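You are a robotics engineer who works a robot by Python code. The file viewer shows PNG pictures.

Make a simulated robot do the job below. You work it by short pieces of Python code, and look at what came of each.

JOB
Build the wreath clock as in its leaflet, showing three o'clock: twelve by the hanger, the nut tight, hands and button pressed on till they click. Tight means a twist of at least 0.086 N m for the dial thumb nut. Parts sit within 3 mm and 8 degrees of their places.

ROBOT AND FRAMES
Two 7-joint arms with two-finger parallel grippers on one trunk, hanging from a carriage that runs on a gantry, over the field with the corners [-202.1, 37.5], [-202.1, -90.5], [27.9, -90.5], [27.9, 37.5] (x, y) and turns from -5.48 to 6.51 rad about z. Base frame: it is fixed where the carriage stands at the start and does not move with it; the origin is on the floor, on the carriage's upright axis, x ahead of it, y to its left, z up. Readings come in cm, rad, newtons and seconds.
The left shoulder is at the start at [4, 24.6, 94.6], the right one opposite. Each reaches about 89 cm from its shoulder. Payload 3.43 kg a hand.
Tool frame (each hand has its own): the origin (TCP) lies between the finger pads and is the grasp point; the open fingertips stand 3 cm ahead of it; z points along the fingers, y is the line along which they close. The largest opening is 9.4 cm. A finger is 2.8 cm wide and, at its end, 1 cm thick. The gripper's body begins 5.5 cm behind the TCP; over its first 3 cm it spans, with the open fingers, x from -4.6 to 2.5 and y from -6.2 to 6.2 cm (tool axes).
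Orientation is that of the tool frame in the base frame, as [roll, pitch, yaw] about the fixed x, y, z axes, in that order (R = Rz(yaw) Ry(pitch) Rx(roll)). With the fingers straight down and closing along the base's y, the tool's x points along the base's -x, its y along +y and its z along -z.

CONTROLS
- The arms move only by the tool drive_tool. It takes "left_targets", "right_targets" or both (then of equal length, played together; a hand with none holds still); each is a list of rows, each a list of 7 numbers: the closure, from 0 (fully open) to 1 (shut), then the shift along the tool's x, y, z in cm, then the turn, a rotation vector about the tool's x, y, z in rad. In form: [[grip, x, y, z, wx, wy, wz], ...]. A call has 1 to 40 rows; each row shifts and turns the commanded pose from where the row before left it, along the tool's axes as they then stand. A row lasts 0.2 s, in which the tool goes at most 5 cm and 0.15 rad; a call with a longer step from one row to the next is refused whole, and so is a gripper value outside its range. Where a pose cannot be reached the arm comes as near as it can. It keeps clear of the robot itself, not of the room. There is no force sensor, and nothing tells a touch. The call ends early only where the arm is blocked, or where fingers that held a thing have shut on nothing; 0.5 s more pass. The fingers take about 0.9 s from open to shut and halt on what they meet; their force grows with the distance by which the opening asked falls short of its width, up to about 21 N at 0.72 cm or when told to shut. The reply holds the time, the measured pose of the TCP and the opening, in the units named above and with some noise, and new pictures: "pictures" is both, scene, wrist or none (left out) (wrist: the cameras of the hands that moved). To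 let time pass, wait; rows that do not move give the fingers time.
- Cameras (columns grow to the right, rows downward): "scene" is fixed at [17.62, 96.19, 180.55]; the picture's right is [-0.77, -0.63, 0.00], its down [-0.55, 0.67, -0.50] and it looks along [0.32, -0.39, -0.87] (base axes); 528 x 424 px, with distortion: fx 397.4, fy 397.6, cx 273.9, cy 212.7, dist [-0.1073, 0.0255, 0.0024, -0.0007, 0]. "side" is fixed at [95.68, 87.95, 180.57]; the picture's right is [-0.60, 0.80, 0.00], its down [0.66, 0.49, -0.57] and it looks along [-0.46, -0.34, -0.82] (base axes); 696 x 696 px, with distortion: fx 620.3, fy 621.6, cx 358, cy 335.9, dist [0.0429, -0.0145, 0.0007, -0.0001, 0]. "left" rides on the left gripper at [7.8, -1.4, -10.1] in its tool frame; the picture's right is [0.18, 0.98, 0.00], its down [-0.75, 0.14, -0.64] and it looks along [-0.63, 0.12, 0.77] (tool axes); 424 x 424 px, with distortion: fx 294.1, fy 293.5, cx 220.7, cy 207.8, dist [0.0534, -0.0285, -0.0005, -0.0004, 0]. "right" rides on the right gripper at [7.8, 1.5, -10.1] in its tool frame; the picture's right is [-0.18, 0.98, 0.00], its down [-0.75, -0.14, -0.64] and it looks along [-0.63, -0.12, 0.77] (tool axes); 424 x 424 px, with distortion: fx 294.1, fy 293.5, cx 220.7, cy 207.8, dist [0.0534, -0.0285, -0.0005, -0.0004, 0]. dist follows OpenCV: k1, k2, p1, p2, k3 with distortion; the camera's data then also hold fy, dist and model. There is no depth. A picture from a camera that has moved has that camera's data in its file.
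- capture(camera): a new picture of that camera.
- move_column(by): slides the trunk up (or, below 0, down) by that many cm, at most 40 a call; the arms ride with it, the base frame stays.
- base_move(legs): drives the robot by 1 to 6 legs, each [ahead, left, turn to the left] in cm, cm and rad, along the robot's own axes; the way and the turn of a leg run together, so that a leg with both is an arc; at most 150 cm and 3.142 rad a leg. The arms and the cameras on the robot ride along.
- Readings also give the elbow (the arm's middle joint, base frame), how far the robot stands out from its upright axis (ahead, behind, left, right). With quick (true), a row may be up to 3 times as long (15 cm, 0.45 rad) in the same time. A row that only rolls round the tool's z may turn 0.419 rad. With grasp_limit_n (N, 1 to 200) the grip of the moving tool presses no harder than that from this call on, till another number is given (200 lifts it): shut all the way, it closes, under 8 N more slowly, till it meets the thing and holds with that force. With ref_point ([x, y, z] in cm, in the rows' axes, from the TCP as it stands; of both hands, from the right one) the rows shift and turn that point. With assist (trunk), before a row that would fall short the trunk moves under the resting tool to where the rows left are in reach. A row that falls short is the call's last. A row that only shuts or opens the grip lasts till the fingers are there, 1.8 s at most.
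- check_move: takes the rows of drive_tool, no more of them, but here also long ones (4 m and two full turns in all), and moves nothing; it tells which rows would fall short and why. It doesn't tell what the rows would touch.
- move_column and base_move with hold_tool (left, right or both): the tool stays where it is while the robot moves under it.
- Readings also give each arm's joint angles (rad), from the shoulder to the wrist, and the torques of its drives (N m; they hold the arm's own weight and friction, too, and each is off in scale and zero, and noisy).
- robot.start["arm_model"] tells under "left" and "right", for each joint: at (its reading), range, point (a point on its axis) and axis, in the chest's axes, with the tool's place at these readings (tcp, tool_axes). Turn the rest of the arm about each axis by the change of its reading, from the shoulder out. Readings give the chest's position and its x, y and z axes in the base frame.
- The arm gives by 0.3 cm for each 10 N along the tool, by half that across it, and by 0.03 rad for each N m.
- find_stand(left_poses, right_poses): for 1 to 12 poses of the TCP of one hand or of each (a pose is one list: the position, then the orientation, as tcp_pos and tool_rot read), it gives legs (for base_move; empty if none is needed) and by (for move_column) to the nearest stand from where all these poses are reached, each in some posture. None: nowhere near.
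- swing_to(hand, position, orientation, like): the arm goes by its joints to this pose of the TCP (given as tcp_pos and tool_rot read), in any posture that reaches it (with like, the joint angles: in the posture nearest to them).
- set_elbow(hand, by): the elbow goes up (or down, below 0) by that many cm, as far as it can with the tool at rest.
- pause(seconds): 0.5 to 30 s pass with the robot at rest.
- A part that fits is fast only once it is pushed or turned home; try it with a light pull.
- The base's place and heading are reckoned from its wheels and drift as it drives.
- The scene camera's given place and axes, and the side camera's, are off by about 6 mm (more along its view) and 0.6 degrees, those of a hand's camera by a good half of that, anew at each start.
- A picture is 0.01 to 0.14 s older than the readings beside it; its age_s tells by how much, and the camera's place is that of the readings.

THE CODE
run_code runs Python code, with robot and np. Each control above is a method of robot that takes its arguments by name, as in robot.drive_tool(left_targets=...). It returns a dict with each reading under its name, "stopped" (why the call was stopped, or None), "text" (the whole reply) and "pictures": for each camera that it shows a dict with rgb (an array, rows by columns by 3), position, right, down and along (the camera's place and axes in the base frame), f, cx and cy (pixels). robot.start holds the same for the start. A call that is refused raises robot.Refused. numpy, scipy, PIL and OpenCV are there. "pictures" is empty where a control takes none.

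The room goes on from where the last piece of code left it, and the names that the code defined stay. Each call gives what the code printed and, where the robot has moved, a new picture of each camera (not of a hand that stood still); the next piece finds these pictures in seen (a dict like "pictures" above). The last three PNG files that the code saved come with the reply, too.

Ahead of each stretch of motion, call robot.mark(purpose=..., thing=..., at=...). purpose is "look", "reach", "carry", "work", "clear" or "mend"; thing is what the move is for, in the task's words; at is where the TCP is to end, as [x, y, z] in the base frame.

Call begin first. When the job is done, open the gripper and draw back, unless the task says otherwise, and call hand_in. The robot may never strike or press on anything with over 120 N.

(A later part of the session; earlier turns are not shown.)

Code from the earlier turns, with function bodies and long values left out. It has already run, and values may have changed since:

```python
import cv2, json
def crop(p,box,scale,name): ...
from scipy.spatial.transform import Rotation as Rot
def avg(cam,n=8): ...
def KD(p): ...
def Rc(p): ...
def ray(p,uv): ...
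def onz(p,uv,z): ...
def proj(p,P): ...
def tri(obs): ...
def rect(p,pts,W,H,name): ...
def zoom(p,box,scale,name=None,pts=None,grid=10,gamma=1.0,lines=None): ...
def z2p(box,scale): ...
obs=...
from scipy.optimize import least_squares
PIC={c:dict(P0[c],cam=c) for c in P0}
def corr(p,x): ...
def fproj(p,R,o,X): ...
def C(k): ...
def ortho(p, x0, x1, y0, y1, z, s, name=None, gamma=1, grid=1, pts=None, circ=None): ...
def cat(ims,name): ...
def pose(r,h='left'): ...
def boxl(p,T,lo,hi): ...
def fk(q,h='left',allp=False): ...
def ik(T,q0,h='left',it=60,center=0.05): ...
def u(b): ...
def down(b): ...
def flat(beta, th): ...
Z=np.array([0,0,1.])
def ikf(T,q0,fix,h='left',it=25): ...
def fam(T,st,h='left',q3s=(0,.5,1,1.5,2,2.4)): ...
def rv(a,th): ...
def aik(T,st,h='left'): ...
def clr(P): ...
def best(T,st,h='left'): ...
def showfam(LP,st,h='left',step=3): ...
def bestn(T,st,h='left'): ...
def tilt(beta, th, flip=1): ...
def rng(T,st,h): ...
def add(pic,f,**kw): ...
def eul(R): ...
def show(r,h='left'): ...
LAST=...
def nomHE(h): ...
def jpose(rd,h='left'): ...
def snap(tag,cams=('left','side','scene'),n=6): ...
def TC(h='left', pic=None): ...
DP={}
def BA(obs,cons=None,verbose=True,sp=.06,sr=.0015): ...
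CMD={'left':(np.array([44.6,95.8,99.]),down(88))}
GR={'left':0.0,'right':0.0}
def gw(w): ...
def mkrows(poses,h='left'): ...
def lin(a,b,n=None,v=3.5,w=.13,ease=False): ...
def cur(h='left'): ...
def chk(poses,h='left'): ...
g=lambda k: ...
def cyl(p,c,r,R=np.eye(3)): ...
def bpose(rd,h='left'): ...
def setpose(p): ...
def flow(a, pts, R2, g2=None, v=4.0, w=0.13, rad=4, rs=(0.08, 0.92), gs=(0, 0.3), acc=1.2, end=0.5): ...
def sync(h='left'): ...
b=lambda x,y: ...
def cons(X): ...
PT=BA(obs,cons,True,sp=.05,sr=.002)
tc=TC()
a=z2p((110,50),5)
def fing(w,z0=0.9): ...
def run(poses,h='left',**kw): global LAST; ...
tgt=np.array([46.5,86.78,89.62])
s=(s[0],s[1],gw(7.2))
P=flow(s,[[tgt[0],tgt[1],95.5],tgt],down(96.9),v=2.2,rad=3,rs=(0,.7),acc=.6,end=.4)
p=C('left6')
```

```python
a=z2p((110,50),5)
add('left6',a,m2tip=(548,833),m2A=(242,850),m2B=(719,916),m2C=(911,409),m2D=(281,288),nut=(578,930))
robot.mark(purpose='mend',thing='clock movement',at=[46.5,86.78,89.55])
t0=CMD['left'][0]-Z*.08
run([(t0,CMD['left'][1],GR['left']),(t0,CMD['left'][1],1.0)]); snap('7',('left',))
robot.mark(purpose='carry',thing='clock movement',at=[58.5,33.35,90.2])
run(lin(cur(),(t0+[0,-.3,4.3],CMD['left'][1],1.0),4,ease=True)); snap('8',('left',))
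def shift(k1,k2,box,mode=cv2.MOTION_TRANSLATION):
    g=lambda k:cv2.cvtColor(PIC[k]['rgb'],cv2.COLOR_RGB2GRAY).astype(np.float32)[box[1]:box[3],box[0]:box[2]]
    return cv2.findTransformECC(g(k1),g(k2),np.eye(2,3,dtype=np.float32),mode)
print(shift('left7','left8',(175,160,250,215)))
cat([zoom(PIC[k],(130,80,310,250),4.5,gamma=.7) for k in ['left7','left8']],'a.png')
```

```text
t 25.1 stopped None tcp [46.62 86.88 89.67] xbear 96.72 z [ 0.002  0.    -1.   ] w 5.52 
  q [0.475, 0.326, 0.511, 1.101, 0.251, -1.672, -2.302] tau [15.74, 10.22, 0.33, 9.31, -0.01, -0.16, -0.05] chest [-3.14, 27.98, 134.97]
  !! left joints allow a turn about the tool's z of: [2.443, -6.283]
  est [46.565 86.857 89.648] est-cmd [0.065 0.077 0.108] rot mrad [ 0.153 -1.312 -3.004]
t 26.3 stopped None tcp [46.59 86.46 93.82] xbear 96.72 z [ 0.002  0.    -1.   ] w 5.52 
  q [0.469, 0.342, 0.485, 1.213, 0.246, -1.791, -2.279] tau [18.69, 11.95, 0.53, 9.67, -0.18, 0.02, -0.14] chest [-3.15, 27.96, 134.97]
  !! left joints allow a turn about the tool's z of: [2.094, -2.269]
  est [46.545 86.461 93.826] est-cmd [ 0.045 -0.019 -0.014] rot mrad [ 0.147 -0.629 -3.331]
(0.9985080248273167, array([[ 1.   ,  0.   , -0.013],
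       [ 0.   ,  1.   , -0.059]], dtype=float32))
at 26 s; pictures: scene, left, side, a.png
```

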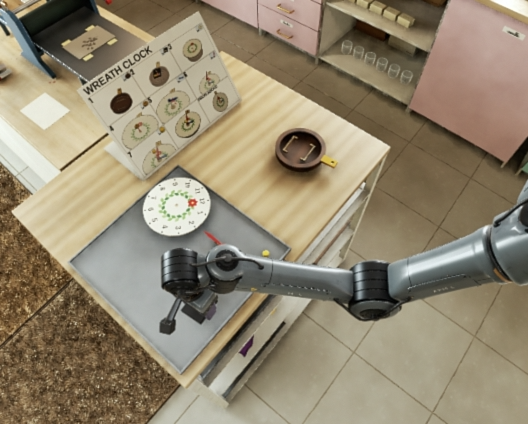

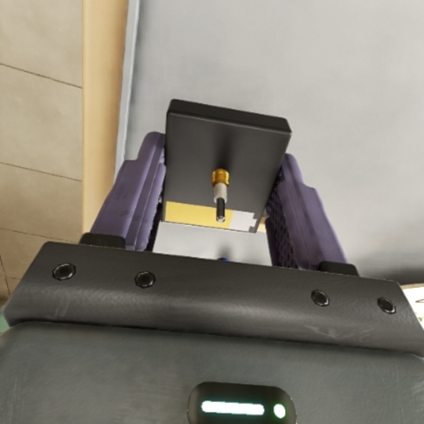

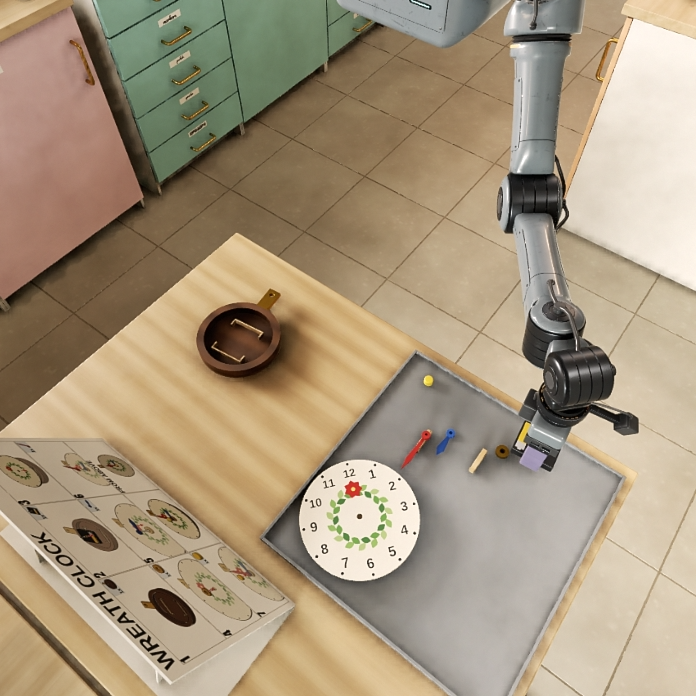

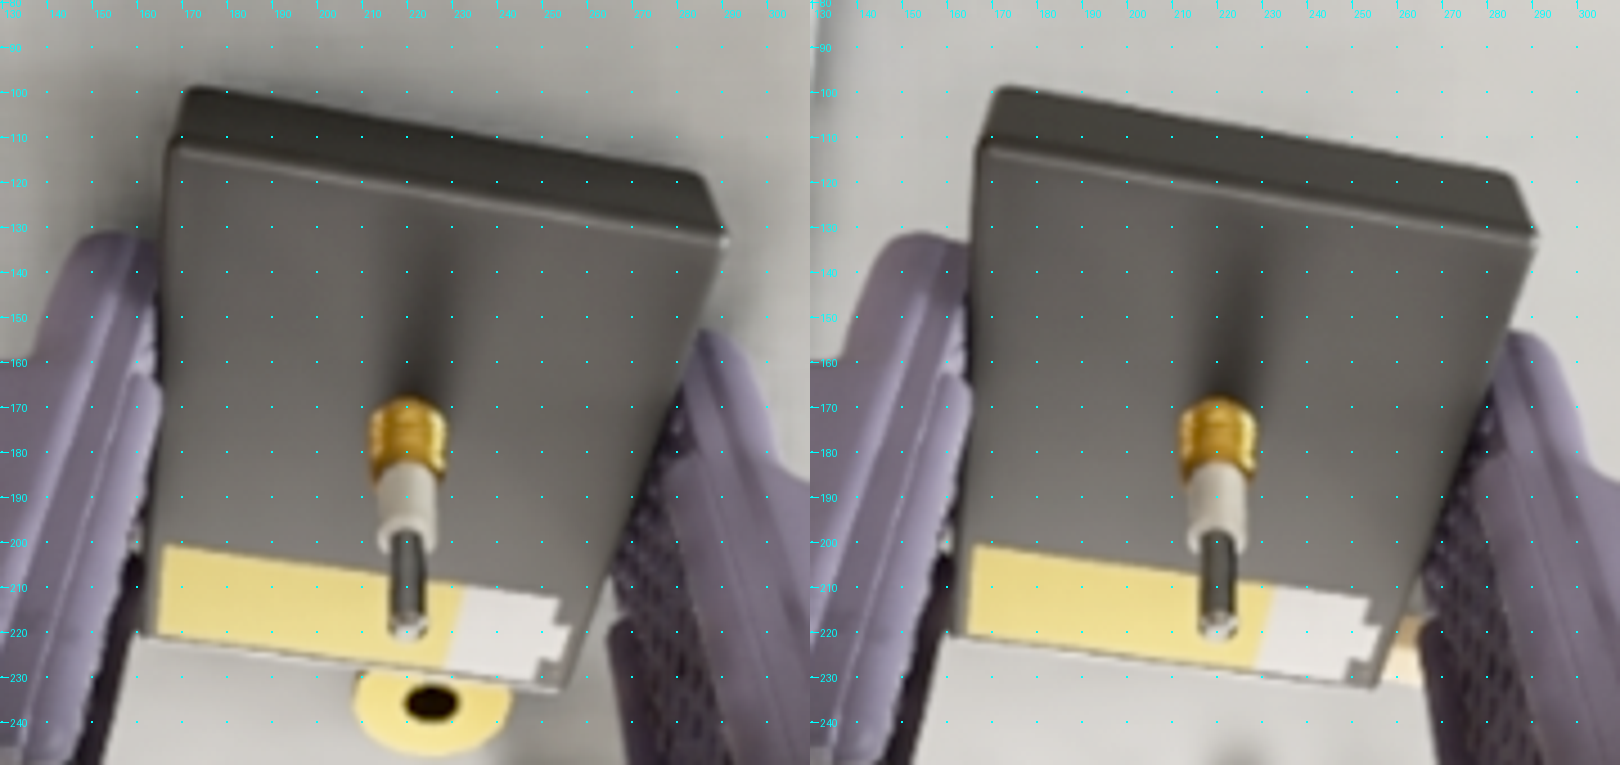

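```python
tgt=np.array([58.58,33.38,92.8])+u(187.2)*.13
P=flow(cur(),[[tgt[0]-.8,tgt[1]+4,93.9],tgt],down(187.2),v=3.2,acc=.7,rs=(0,.95)); print(len(P)); chk(P)
robot.mark(purpose='carry',thing='clock movement',at=[tgt[0],tgt[1],90.2])
run(P); snap('9')
print(shift('left8','left9',(175,160,250,215)))
p=C('left9'); zoom(p,(60,0,400,280),3.6,'a.png',gamma=.7,grid=20,pts=proj(p,[PT[k] for k in ['brA','brB','brC','brD','hanghole','hangA','hangB']]))
```

```text
22
left hand would fall short: row 15, 16, 17, 18, 19, 20, 21 (row 15: the arm would meet the robot's body; short by 0.9 cm and 0.035 rad; another posture of the arm reaches the last pose; with assist the robot looks for a place from which the rows are in reach)
t 30.5 stopped None tcp [55.5  46.67 93.82] xbear 168.16 z [-0.     0.004 -1.   ] w 5.52 
  q [0.686, 0.028, -0.522, 1.061, 1.293, -1.923, -1.08] tau [21.7, -1.69, 2.5, 8.96, -0.13, -0.13, -0.1] chest [-3.15, 27.98, 134.96]
  !! left hand out of reach, approached as far as the arm can: row 16 (row 16: the arm would meet the robot's body; short by 1.8 cm and 0.052 rad)
  !! left joints allow a turn about the tool's z of: [4.014, 0.0]
  est [55.493 46.658 93.843] est-cmd [-2.958 13.295  1.043] rot mrad [   3.585    1.011 -332.03 ]
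  SYNCED
(0.9518486169437488, array([[ 1.   ,  0.   , -0.536],
       [ 0.   ,  1.   , -0.036]], dtype=float32))
at 31 s; pictures: scene, left, side, a.png
```

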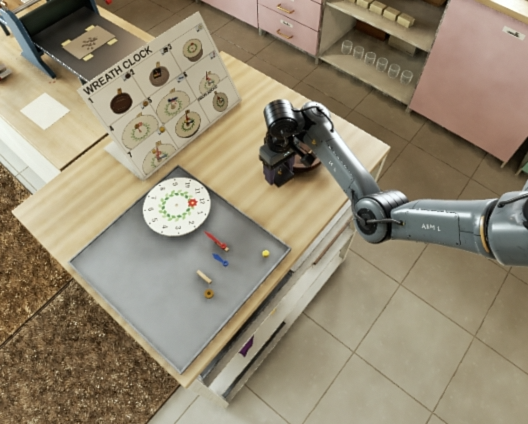

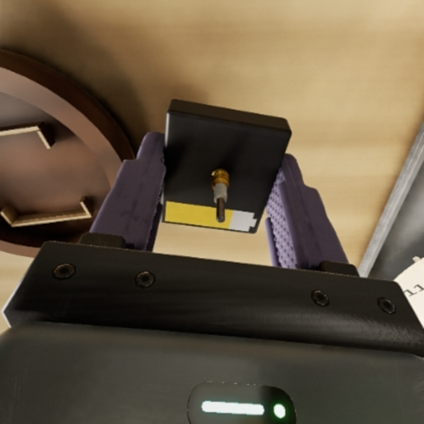

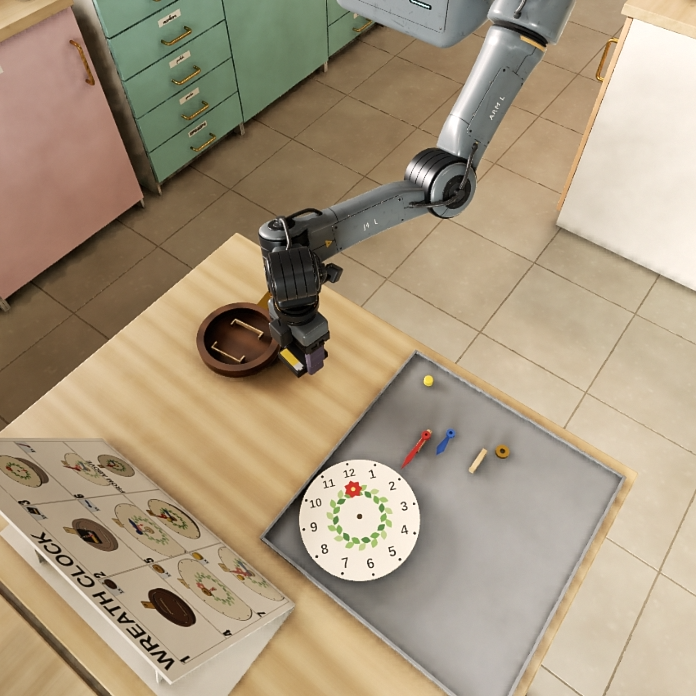

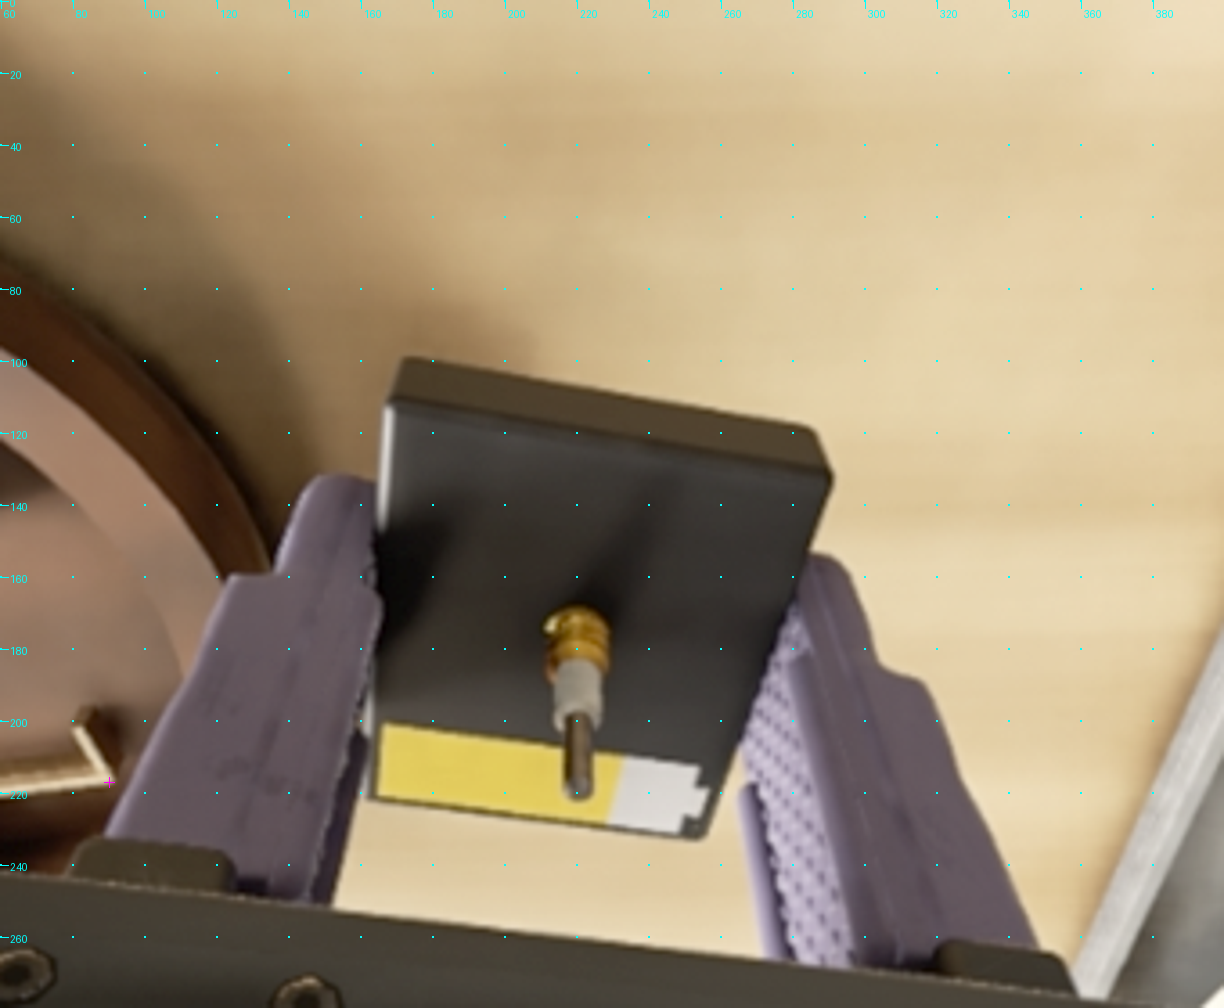

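```python
def chk(poses,h='left',quiet=False):
    r=robot.check_move(**{h+'_targets':mkrows(poses,h)}); 
    if not quiet: print(len(poses),r['text'])
    return 'every row is in reach' in r['text']
s=cur()
for b,z in [(168,93),(150,93),(130,93),(187.2,92.3)]:
    print(b,z); chk(lin(s,(np.array([tgt[0],tgt[1],z]),down(b),1),8))
print(robot.check_move(left_targets=mkrows(lin(s,(tgt,down(187.2),1),8))))
for zc in [135,138.8]:
  for z in [92.8,90.2]:
    q,m,E,W=aik((np.array([tgt[0],tgt[1],z]),down(187.2)),(-3,28,zc,0)); print(zc,z)
    for i in np.nonzero((m>0)&(np.abs(q[:,2])<1.3))[0][::4]: print('  ',np.round(q[i],2),round(m[i],2))
print(robot.find_stand(left_poses=[tgt.tolist()+eul(down(187.2))])['text'])
```

```text
168 93
8 every row is in reach
150 93
8 every row is in reach
130 93
8 every row is in reach
187.2 92.3
8 every row is in reach
{'stopped': None, 'text': 'every row is in reach', 'every row is in reach': '', 'pictures': {}}
135 92.8
   [ 0.89 -0.39 -0.13  0.57  1.15 -1.42 -0.63] 0.01
   [ 0.79 -0.31 -0.31  0.75  0.92 -1.59 -0.37] 0.09
   [ 0.73 -0.25 -0.34  0.87  0.65 -1.64 -0.1 ] 0.15
   [ 0.69 -0.22 -0.31  0.94  0.34 -1.67  0.17] 0.18
   [ 0.68 -0.21 -0.25  0.97  0.02 -1.67  0.43] 0.19
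   [ 0.69 -0.2  -0.19  0.95 -0.3  -1.67  0.7 ] 0.2
   [ 0.74 -0.19 -0.14  0.88 -0.61 -1.65  0.97] 0.21
   [ 0.81 -0.17 -0.13  0.76 -0.89 -1.6   1.23] 0.23
   [ 0.92 -0.13 -0.24  0.59 -1.13 -1.45  1.5 ] 0.27
   [ 1.12 -0.11 -0.63  0.36 -1.29 -1.03  1.77] 0.18
135 90.2
   [ 0.85 -0.38 -0.11  0.56  1.   -1.38 -0.5 ] 0.02
   [ 0.76 -0.31 -0.26  0.73  0.76 -1.52 -0.23] 0.1
   [ 0.71 -0.25 -0.29  0.83  0.48 -1.58  0.03] 0.15
   [ 0.68 -0.22 -0.27  0.88  0.17 -1.6   0.3 ] 0.18
   [ 0.69 -0.2  -0.23  0.89 -0.14 -1.6   0.57] 0.2
   [ 0.72 -0.18 -0.2   0.84 -0.44 -1.58  0.83] 0.22
   [ 0.78 -0.16 -0.2   0.74 -0.73 -1.53  1.1 ] 0.24
   [ 0.89 -0.13 -0.28  0.59 -0.97 -1.4   1.37] 0.27
   [ 1.08 -0.12 -0.6   0.33 -1.16 -1.06  1.63] 0.28
138.8 92.8
   [ 0.87 -0.39 -0.04  0.5   0.98 -1.3  -0.5 ] 0.01
   [ 0.76 -0.32 -0.22  0.68  0.74 -1.47 -0.23] 0.08
   [ 0.71 -0.26 -0.27  0.79  0.47 -1.53  0.03] 0.14
   [ 0.69 -0.22 -0.26  0.84  0.17 -1.56  0.3 ] 0.18
   [ 0.69 -0.2  -0.24  0.85 -0.13 -1.56  0.57] 0.2
   [ 0.73 -0.18 -0.21  0.8  -0.43 -1.54  0.83] 0.23
   [ 0.79 -0.15 -0.23  0.7  -0.71 -1.48  1.1 ] 0.25
   [ 0.91 -0.12 -0.34  0.53 -0.95 -1.33  1.37] 0.28
138.8 90.2
   [ 0.91 -0.4   0.07  0.38  0.88 -1.18 -0.43] 0.0
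   [ 0.78 -0.33 -0.16  0.59  0.65 -1.38 -0.17] 0.07
   [ 0.72 -0.27 -0.23  0.7   0.38 -1.45  0.1 ] 0.13
   [ 0.7  -0.22 -0.24  0.75  0.09 -1.48  0.37] 0.18
   [ 0.72 -0.19 -0.24  0.74 -0.2  -1.47  0.63] 0.21
   [ 0.77 -0.16 -0.26  0.67 -0.48 -1.43  0.9 ] 0.24
   [ 0.86 -0.13 -0.33  0.53 -0.74 -1.32  1.17] 0.27
legs: [[0.0, 0.0, -0.262]]
by: -10.0
at 31 s; pictures: scene, side
```

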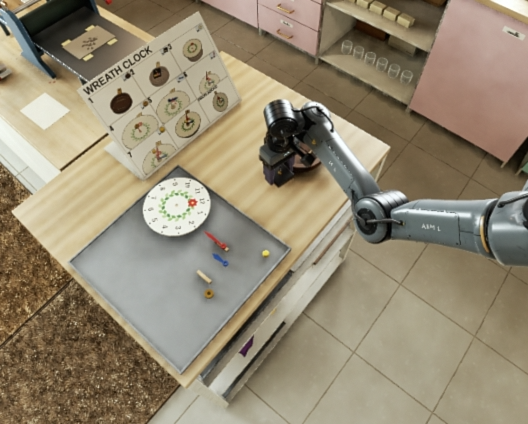

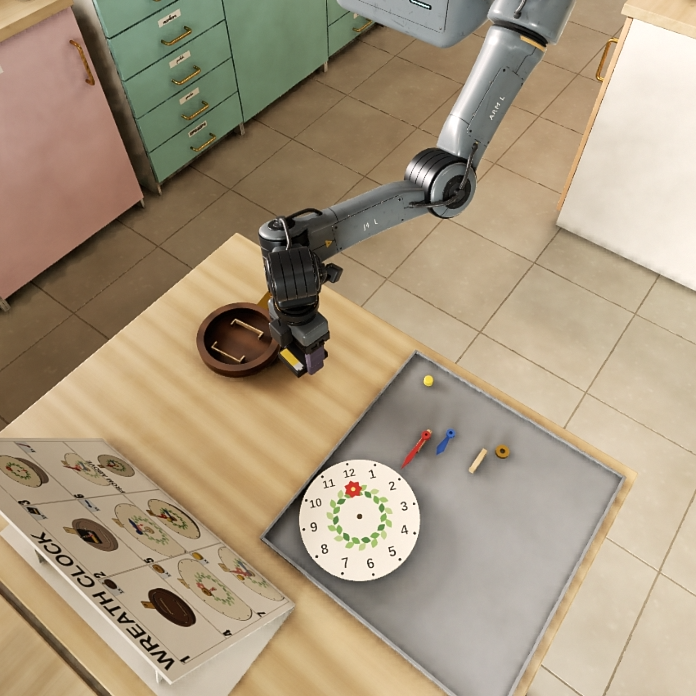

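```python
def go(P,h='left',**kw):
    if not chk(P,h): raise SystemExit('not in reach')
    return run(P,h,**kw)
robot.mark(purpose='carry',thing='clock movement',at=[tgt[0],tgt[1],90.2])
go(lin(cur(),(tgt,down(187.2),1),8,ease=True)); snap('10')
p=C('left10'); zoom(p,(60,0,400,280),3.6,'a.png',gamma=.7,grid=20,pts=proj(p,[PT[k] for k in ['brA','brB','brC','brD','hanghole','hangA','hangB']]))
p=C('left9'); zoom(p,(0,100,130,250),7,'b.png',gamma=.7,grid=20,pts=proj(p,[PT[k] for k in ['brA','brB','brC','brD','hanghole','hangA','hangB']]))
```

```text
8 every row is in reach
t 32.6 stopped None tcp [58.59 33.17 92.76] xbear -172.86 z [ 0.002 -0.005 -1.   ] w 5.52 
  q [0.843, -0.358, -0.218, 0.644, 1.068, -1.499, -0.534] tau [24.33, -6.69, -0.78, 9.38, -0.12, -0.11, -0.05] chest [-3.15, 27.97, 134.96]
  !! left joints allow a turn about the tool's z of: [4.712, -0.175]
  est [58.555 33.221 92.774] est-cmd [ 0.104 -0.143 -0.026] rot mrad [-5.172 -2.031 -1.645]
at 33 s; pictures: scene, left, side, a.png, b.png
```

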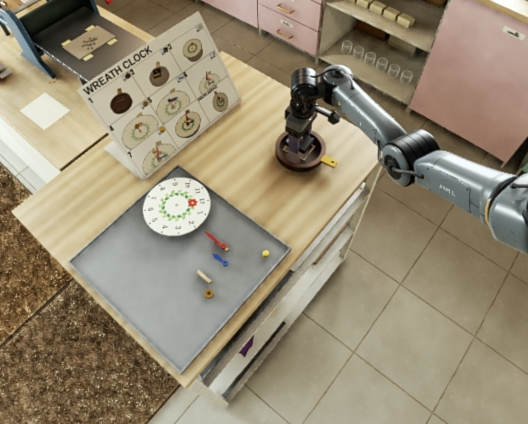

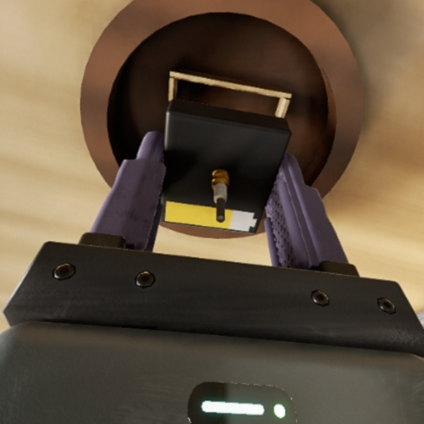

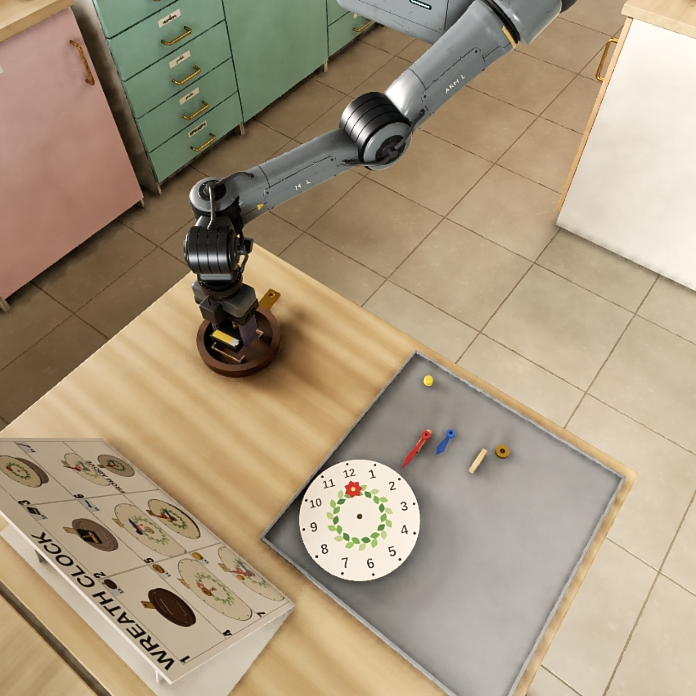

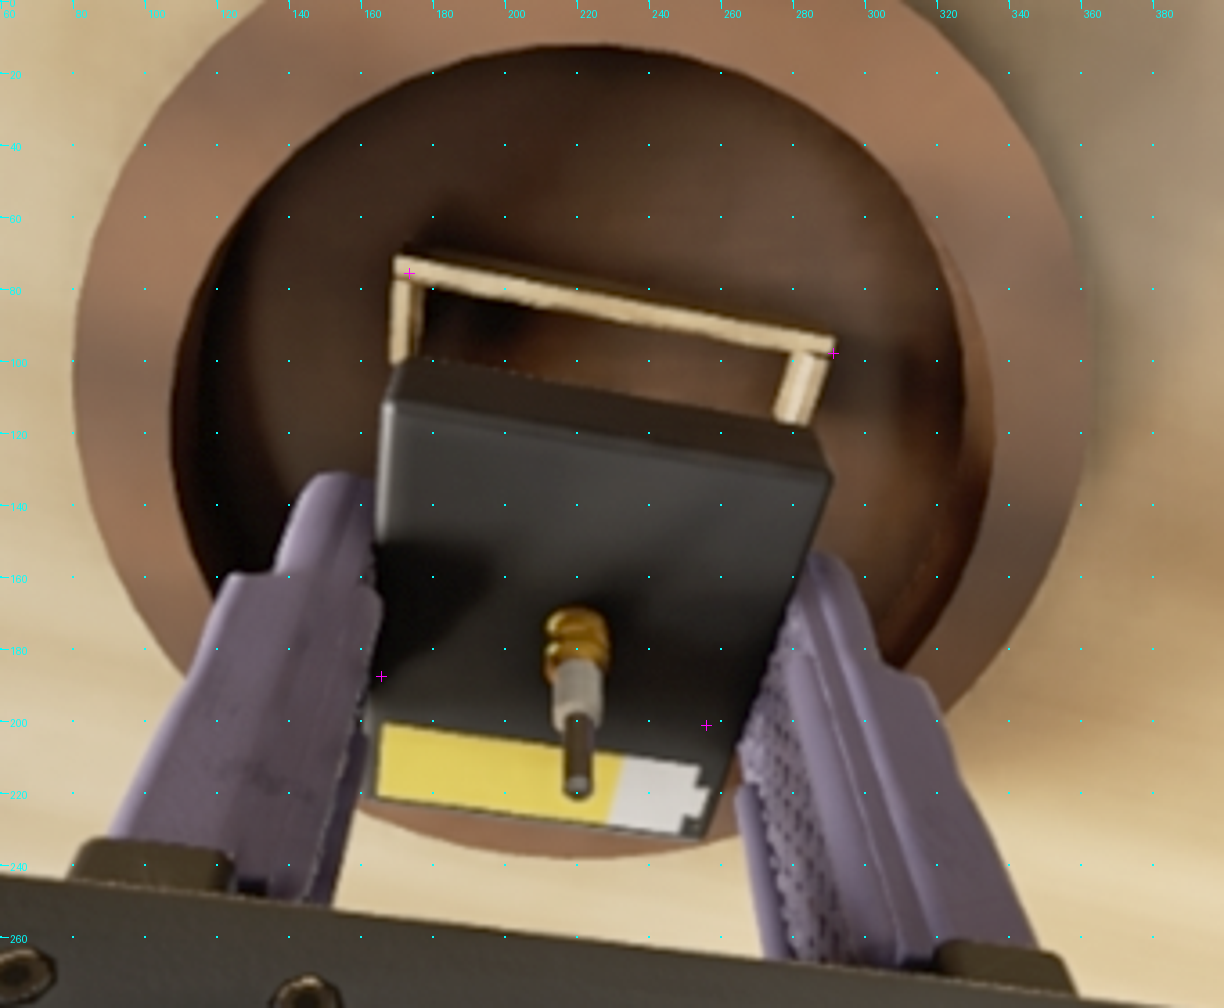

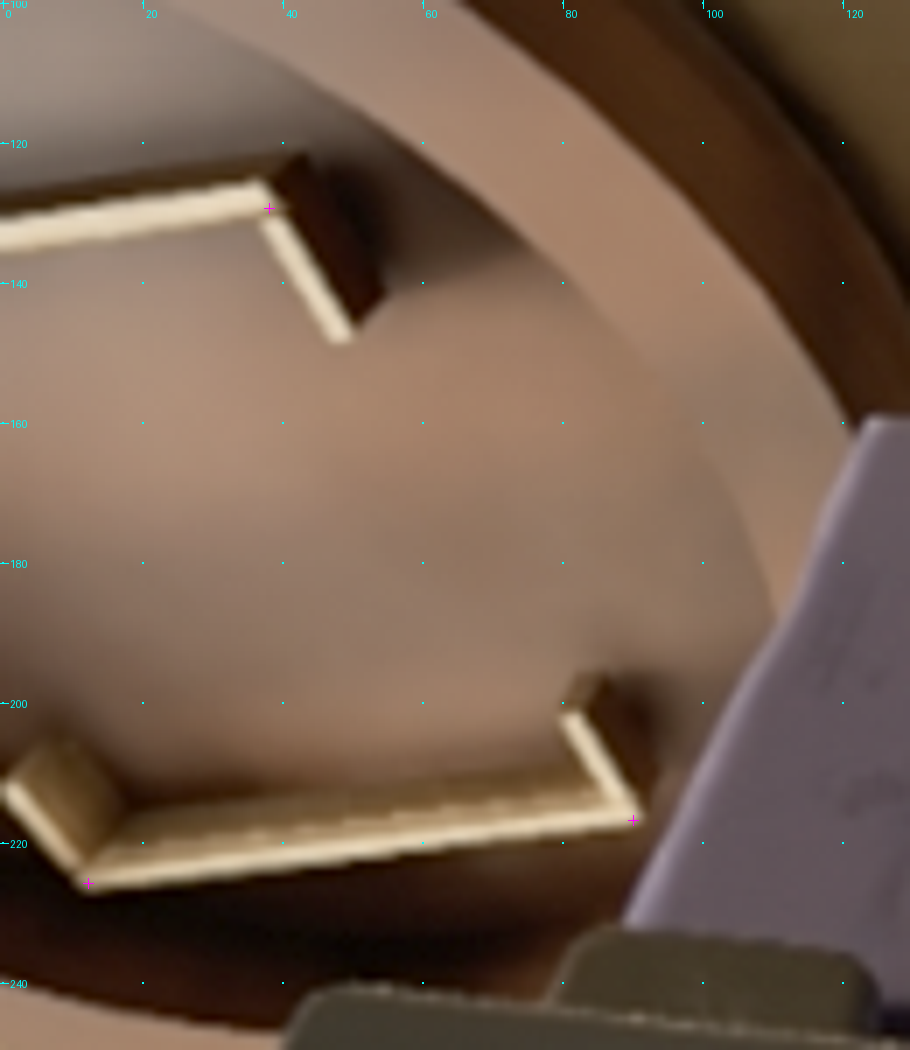

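```python
a=z2p((60,0),3.6); b=z2p((0,100),7)
add('left10',a,brA=(400,262),brB=(828,344)); add('left9',b,brB=(257,191),brC=(631,811),brD=(87,882))
PT=BA(obs,cons,['brA','brB','brC','brD','hanghole','hangA','hangB','m2A','m2tip','nut','dialc'],sp=.05,sr=.002)
tc=TC(); p=C('left10'); t,R=p['T']
Bk={k:R.T@(PT[k]-t-DP['left10'][:3]) for k in ['brA','brB','brC','brD']}; print(Bk, np.mean(list(Bk.values()),0))
t7,R7=PIC['left7']['T']; zt=t7[2]-PT['m2A'][2]; print(zt)
Q=np.array([onz(tc,a(*uv),zt) for uv in [(361,800),(707,843),(838,474),(383,394)]]); print(Q,Q.mean(0))
def edgefit(p,c,r,z,angs,span=.3,R=np.eye(3),thr=8):
    # radial edge search about a circle in a level plane; returns pixel points
    img=cv2.GaussianBlur(p['rgb'].astype(np.float32),(0,0),.6); out=[]
    for a_ in angs:
        rr=np.linspace(r-span,r+span,61); P=np.array([c[0],c[1],z])+rr[:,None]*(R@u(a_)); uv=fproj(p,Rc(p),p['position'],P).astype(np.float32)
        if uv.min()<1 or uv[:,0].max()>img.shape[1]-2 or uv[:,1].max()>img.shape[0]-2: continue
        from scipy.ndimage import map_coordinates,gaussian_filter1d
        v=np.stack([map_coordinates(img[...,i],[uv[:,1],uv[:,0]],order=3,prefilter=False) for i in range(3)],1)
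        g=np.linalg.norm(gaussian_filter1d(v,1.5,axis=0,order=1,mode='nearest'),axis=1); i=np.argmax(g)
        if 3<i<57 and g[i]*60/np.linalg.norm(uv[-1]-uv[0])>thr: out.append(uv[i])
    return np.array(out)
def circfit(P):
    P=np.array(P); s=least_squares(lambda x:np.linalg.norm(P[:,:2]-x[:2],axis=1)-x[2],[*P[:,:2].mean(0),np.std(P[:,:2],0).sum()*.7],loss='cauchy',f_scale=.03); return s.x,np.median(np.abs(s.fun)),len(P)
for z in [88.4,88.6]:
  for k,an in [('left10',np.r_[65:150:4,220:305:4,-8:22:4]),('side2',np.r_[140:320:4]),('right1',np.r_[-80:90:4]),('scene2',np.r_[220:380:4])]:
    e=edgefit(C(k),(57.85,33.25),7.45,88.55,an,.4,thr=3); print(z,k,circfit([onz(C(k),q,z) for q in e]))
```

```text
scene [0.162 0.39  0.633] [-0.29   0.413 -0.115] sd [0.25  0.322 0.245] [0.168 0.137 0.105]
side [ 0.074  0.08  -0.46 ] [-0.418  0.175 -0.036] sd [0.254 0.286 0.198] [0.155 0.134 0.094]
left [ 0.103 -0.128 -0.607] [-0.131 -0.024  0.147] sd [0.039 0.043 0.133] [0.13  0.11  0.098]
right [ 0.066 -0.055  0.219] [-0.087 -0.039  0.149] sd [0.166 0.162 0.229] [0.168 0.165 0.171]
  left [0.   0.05 0.01] [ 0.04 -0.02 -0.16]
  left1 [-0.03 -0.02  0.04] [-0.04 -0.01 -0.01]
  left5 [ 0.   -0.01 -0.02] [ 0.02  0.01 -0.01]
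  right2 [ 0.03  0.   -0.02] [-0.01 -0.13 -0.13]
  left2 [-0.   -0.   -0.01] [-0.02 -0.02  0.07]
  left6 [ 0.01  0.01 -0.01] [ 0.01  0.01 -0.  ]
  left3 [ 0.  0. -0.] [ 0.01  0.01 -0.01]
  right1 [-0.02  0.01 -0.  ] [ 0.04  0.04 -0.01]
  right [-0.11 -0.02  0.01] [ 0.02 -0.03 -0.05]
  left10 [-0.    0.03 -0.01] [0.03 0.   0.03]
  left9 [ 0.02 -0.01  0.  ] [-0.01 -0.03 -0.03]
fingers [1.341 0.025] [ 0.182 -0.243 -0.184  0.068 -0.165  0.151  0.116 -0.084]
nut [48.38 82.26 87.01] sd [0.05 0.06 0.12] 
dialc [71.44 70.41 88.82] sd [0.07 0.07 0.12] 
mvB [47.05 92.63 87.9 ] sd [0.05 0.07 0.11] {'left1': [0.2, 1.2]}
mvD [41.85 99.26 87.93] sd [0.05 0.08 0.11] {'side': [-1.1, 1.4]}
hanghole [47.53 31.95 88.47] sd [0.1  0.08 0.15] 
hangA [46.47 30.69 88.46] sd [0.1  0.08 0.15] 
hangB [46.21 33.   88.45] sd [0.1  0.07 0.15] 
brA [55.41 29.8  87.64] sd [0.09 0.06 0.13] 
brB [54.62 35.91 87.64] sd [0.08 0.05 0.13] 
brC [61.66 36.81 87.63] sd [0.09 0.06 0.13] 
brD [62.44 30.73 87.65] sd [0.09 0.07 0.13] 
m2A [44.13 83.22 87.92] sd [0.05 0.07 0.11] 
m2tip [46.45 87.21 91.14] sd [0.05 0.07 0.11] 
{'brA': array([ 3.546, -3.028,  5.143]), 'brB': array([3.578, 3.138, 5.105]), 'brC': array([-3.527,  3.157,  5.129]), 'brD': array([-3.545, -2.968,  5.146])} [0.013 0.075 5.131]
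1.724368718413558
[[-3.472 -2.731  1.724]
 [-3.432  2.861  1.724]
 [ 3.103  2.788  1.724]
 [ 3.101 -2.792  1.724]] [-0.175  0.032  1.724]
88.4 left10 (array([58.068, 33.229,  7.486]), np.float64(0.0056945178141241115), 45)
88.4 side2 (array([58.024, 33.238,  7.482]), np.float64(0.019177858216323784), 45)
88.4 right1 (array([57.995, 33.252,  7.479]), np.float64(0.01125241479457273), 41)
88.4 scene2 (array([58.015, 33.326,  7.484]), np.float64(0.015187454869985295), 40)
88.6 left10 (array([57.967, 33.197,  7.385]), np.float64(0.005625381703842969), 45)
88.6 side2 (array([58.106, 33.357,  7.466]), np.float64(0.0191328385368692), 45)
88.6 right1 (array([57.834, 33.268,  7.438]), np.float64(0.011190337100625669), 41)
88.6 scene2 (array([57.927, 33.464,  7.467]), np.float64(0.01516332465699044), 40)
at 33 s; pictures: none, as the robot has not moved
```

```python
def rel(d,n,g=None,h='left',rz=0,ease=True,wz=0):
    t,R,g0=cur(h); return lin((t,R,g0),(t+R@np.array(d,float),R@rv(Z,rz),g0 if g is None else g),n,ease=ease)
robot.mark(purpose='carry',thing='clock movement',at=[58.36,33.29,90.1])
go(rel([.18,.05,1.5],3)); snap('11',('left','side'))
p=C('left11'); zoom(p,(150,70,320,160),7,'a.png',gamma=.7,grid=10,pts=proj(p,[PT[k] for k in ['brA','brB']]))
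e=edgefit(p,(58.03,33.24),7.5,88.4,np.r_[65:150:4,220:305:4,-8:22:4],.4,thr=3); cf=circfit([onz(p,q,88.4) for q in e]); t,R=p['T']; print(cf,R.T@(np.r_[cf[0][:2],88.4]-t))
```

```text
3 every row is in reach
t 33.6 stopped None tcp [58.29 33.25 91.24] xbear -172.98 z [ 0.002 -0.005 -1.   ] w 5.52 
  q [0.812, -0.353, -0.211, 0.66, 0.997, -1.478, -0.473] tau [23.21, -5.58, -1.43, 9.59, -0.16, -0.08, -0.01] chest [-3.16, 27.97, 134.95]
  !! left joints allow a turn about the tool's z of: [4.712, -0.175]
  est [58.292 33.263 91.312] est-cmd [ 0.026 -0.128  0.012] rot mrad [-5.235 -2.624 -3.066]
(array([58.144, 33.274,  7.53 ]), np.float64(0.008305961227224046), 47) [0.132 0.042 2.926]
at 34 s; pictures: scene, left, side, a.png
```

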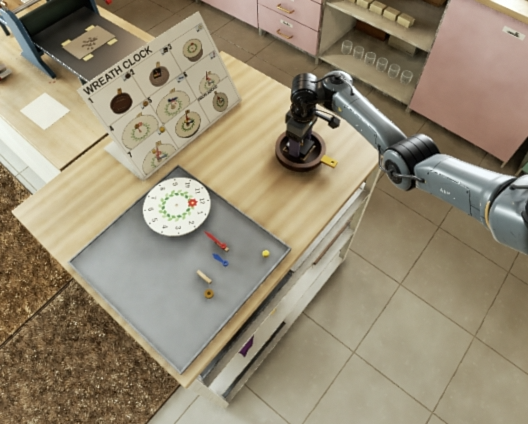

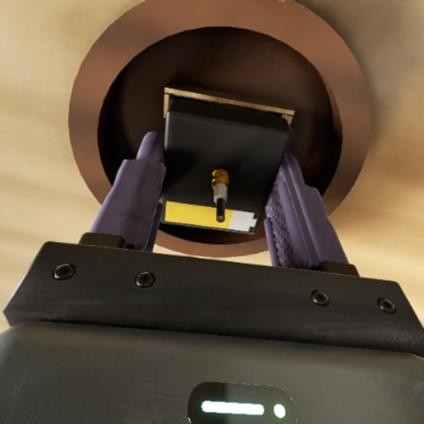

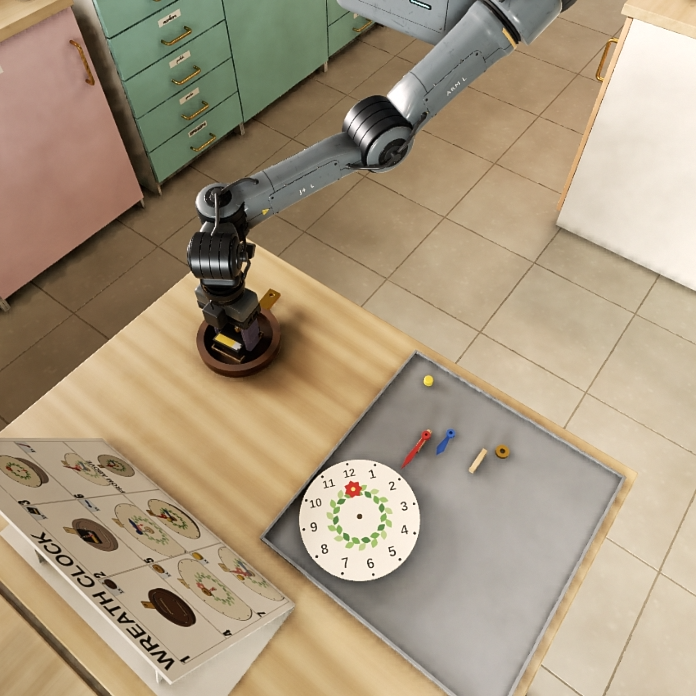

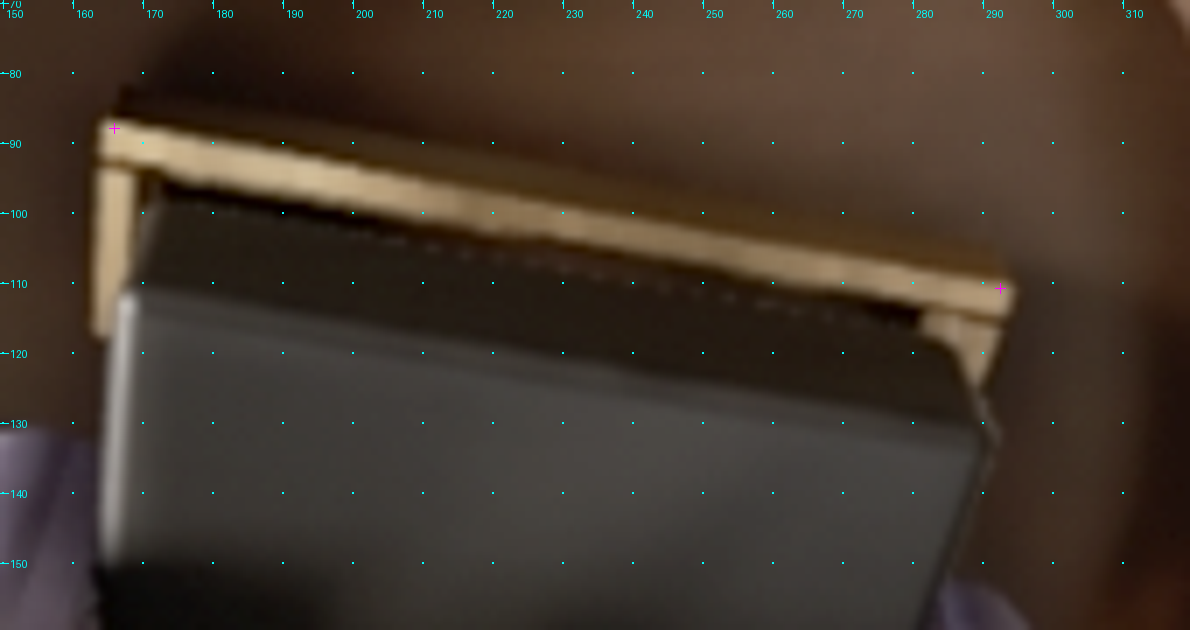

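```python
a=z2p((150,70),7); tc=TC()
for z in [3.55,3.68]: print([onz(tc,a(*q),z) for q in [(101,119),(1018,285)]])
print([onz(tc,a(*q),3.3) for q in [(158,192),(960,335)]])
```

```text
[array([ 3.364, -3.143,  3.55 ]), array([3.392, 3.175, 3.55 ])]
[array([ 3.318, -3.158,  3.68 ]), array([3.346, 3.218, 3.68 ])]
[array([ 3.054, -2.719,  3.3  ]), array([3.073, 2.82 , 3.3  ])]
at 34 s; pictures: none, as the robot has not moved
```

```python
robot.mark(purpose='carry',thing='clock movement',at=[58.38,33.29,90.1])
P=rel([-.09,.01,.3],1); s=P[-1]; P+=lin(s,(s[0]-Z*.88,s[1],1),3)
go(P); snap('12',('left','side'))
print(shift('left11','left12',(175,160,250,215)))
p=C('left12'); cat([zoom(p,(130,70,320,250),5,gamma=.7,grid=10,pts=proj(p,[PT[k] for k in ['brA','brB']])),zoom(PIC['side12'],(190,280,295,385),8,gamma=.7)],'a.png')
e=edgefit(p,(58.03,33.24),7.5,88.4,np.r_[65:150:4,220:305:4,-8:22:4],.4,thr=3); cf=circfit([onz(p,q,88.4) for q in e]); t,R=p['T']; print(cf,R.T@(np.r_[cf[0][:2],88.4]-t))
```

```text
4 every row is in reach
t 34.8 stopped None tcp [58.42 33.36 90.19] xbear -172.98 z [ 0.002 -0.005 -1.   ] w 5.52 
  q [0.812, -0.36, -0.171, 0.63, 0.944, -1.433, -0.44] tau [23.07, -6.57, -1.24, 9.33, -0.2, 0.1, 0.07] chest [-3.15, 27.97, 134.95]
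  !! left joints allow a turn about the tool's z of: [4.712, -0.175]
  est [58.406 33.322 90.223] est-cmd [ 0.051 -0.09   0.103] rot mrad [-5.633 -2.476 -3.619]
(0.9989892662884295, array([[ 1.   ,  0.   , -0.008],
       [ 0.   ,  1.   , -0.015]], dtype=float32))
(array([58.103, 33.299,  7.522]), np.float64(0.008421093530686541), 41) [0.291 0.004 1.803]
at 35 s; pictures: scene, left, side, a.png
```

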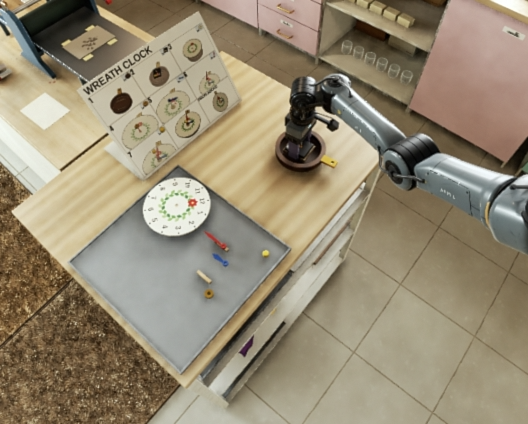

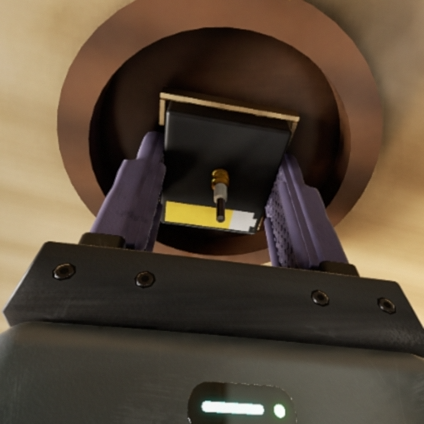

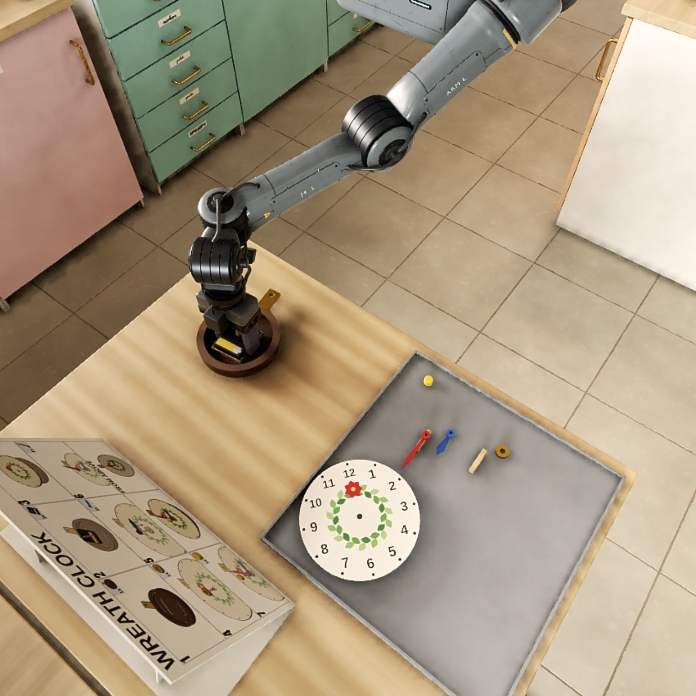

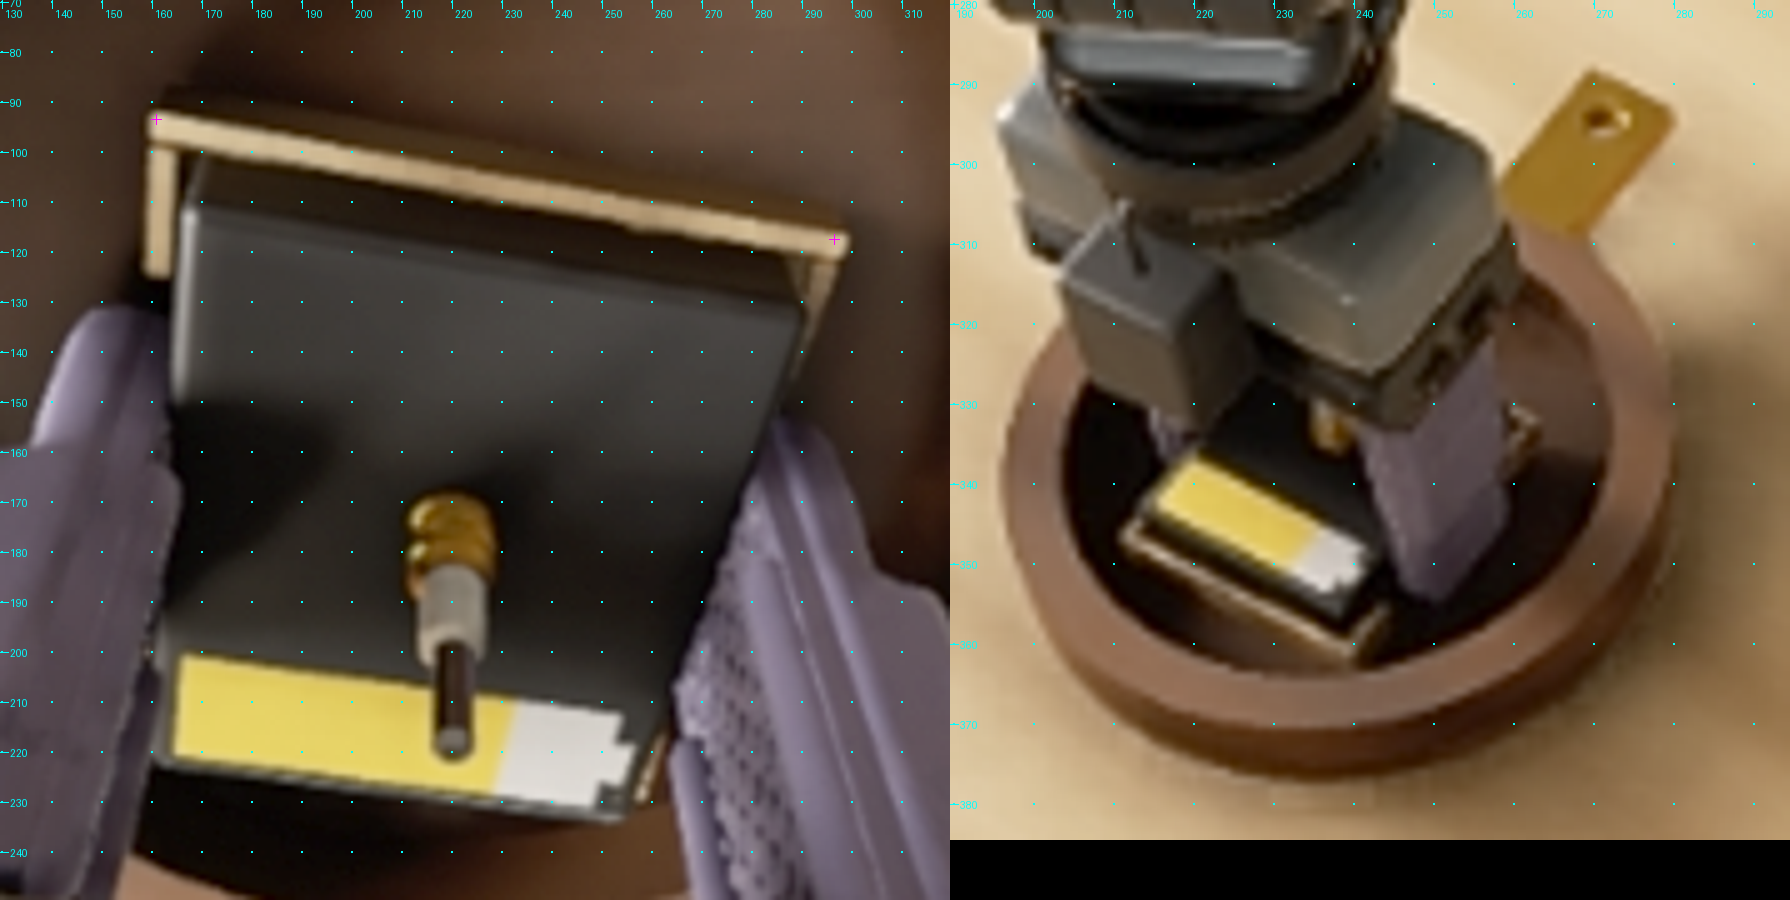

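```python
def wrench(r0,r1,h='left'):
    t,R,P,A=fk(r1[h+'_joint angles'],h,True); J=np.cross(A,t-P)/100
    d=np.array(r1[h+'_joint torques'])-r0[h+'_joint torques']; w=1/np.array([.7,.7,.5,.3,.1,.15,.1])
    return np.linalg.lstsq(np.vstack([J*w[:,None],np.eye(3)/[5,5,50]]),np.r_[-d*w,0,0,0],rcond=None)[0]   # force on the tool
def rimfit(k,an=np.r_[65:150:4,220:305:4,-8:22:4]):
    p=C(k); e=edgefit(p,(58.03,33.24),7.5,88.4,an,.4,thr=3); cf=circfit([onz(p,q,88.4) for q in e]); t,R=p['T']; o=p['position']
    c=o+(np.r_[cf[0][:2],88.4]-o)*7.5/cf[0][2]; print(k,cf,'rim centre',c,'in tool',R.T@(c-t))
r0=LAST
robot.mark(purpose='work',thing='clock movement',at=[58.38,33.29,89.85])
go(rel([0,0,.3],2)); snap('13',('left',)); print(wrench(r0,LAST)); print(shift('left12','left13',(175,160,250,215)))
for k in ['left10','left11','left12','left13']: rimfit(k)
```

```text
2 every row is in reach
t 35.3 stopped None tcp [58.39 33.3  89.96] xbear -172.86 z [ 0.001 -0.005 -1.   ] w 5.52 
  q [0.813, -0.36, -0.168, 0.621, 0.939, -1.428, -0.433] tau [22.98, -6.45, -1.41, 8.53, -0.24, 0.21, 0.03] chest [-3.15, 27.97, 134.96]
  !! left joints allow a turn about the tool's z of: [4.538, -0.175]
  est [58.358 33.316 89.983] est-cmd [ 0.003 -0.096  0.163] rot mrad [-3.908 -0.437 -1.281]
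[-0.638  0.113  2.059]
(0.9992575663864464, array([[ 1.   ,  0.   , -0.017],
       [ 0.   ,  1.   , -0.017]], dtype=float32))
left10 (array([58.067, 33.226,  7.487]), np.float64(0.009506873501119895), 46) rim centre [58.08  33.231 88.374] in tool [0.47  0.072 4.401]
left11 (array([58.144, 33.274,  7.53 ]), np.float64(0.008305961227224046), 47) rim centre [58.112 33.265 88.454] in tool [0.164 0.036 2.872]
left12 (array([58.103, 33.299,  7.522]), np.float64(0.008421093530686541), 41) rim centre [58.079 33.292 88.437] in tool [ 0.314 -0.001  1.766]
left13 (array([58.026, 33.247,  7.474]), np.float64(0.007129143805364002), 41) rim centre [58.053 33.255 88.358] in tool [ 0.313 -0.01   1.618]
at 35 s; pictures: scene, side
```

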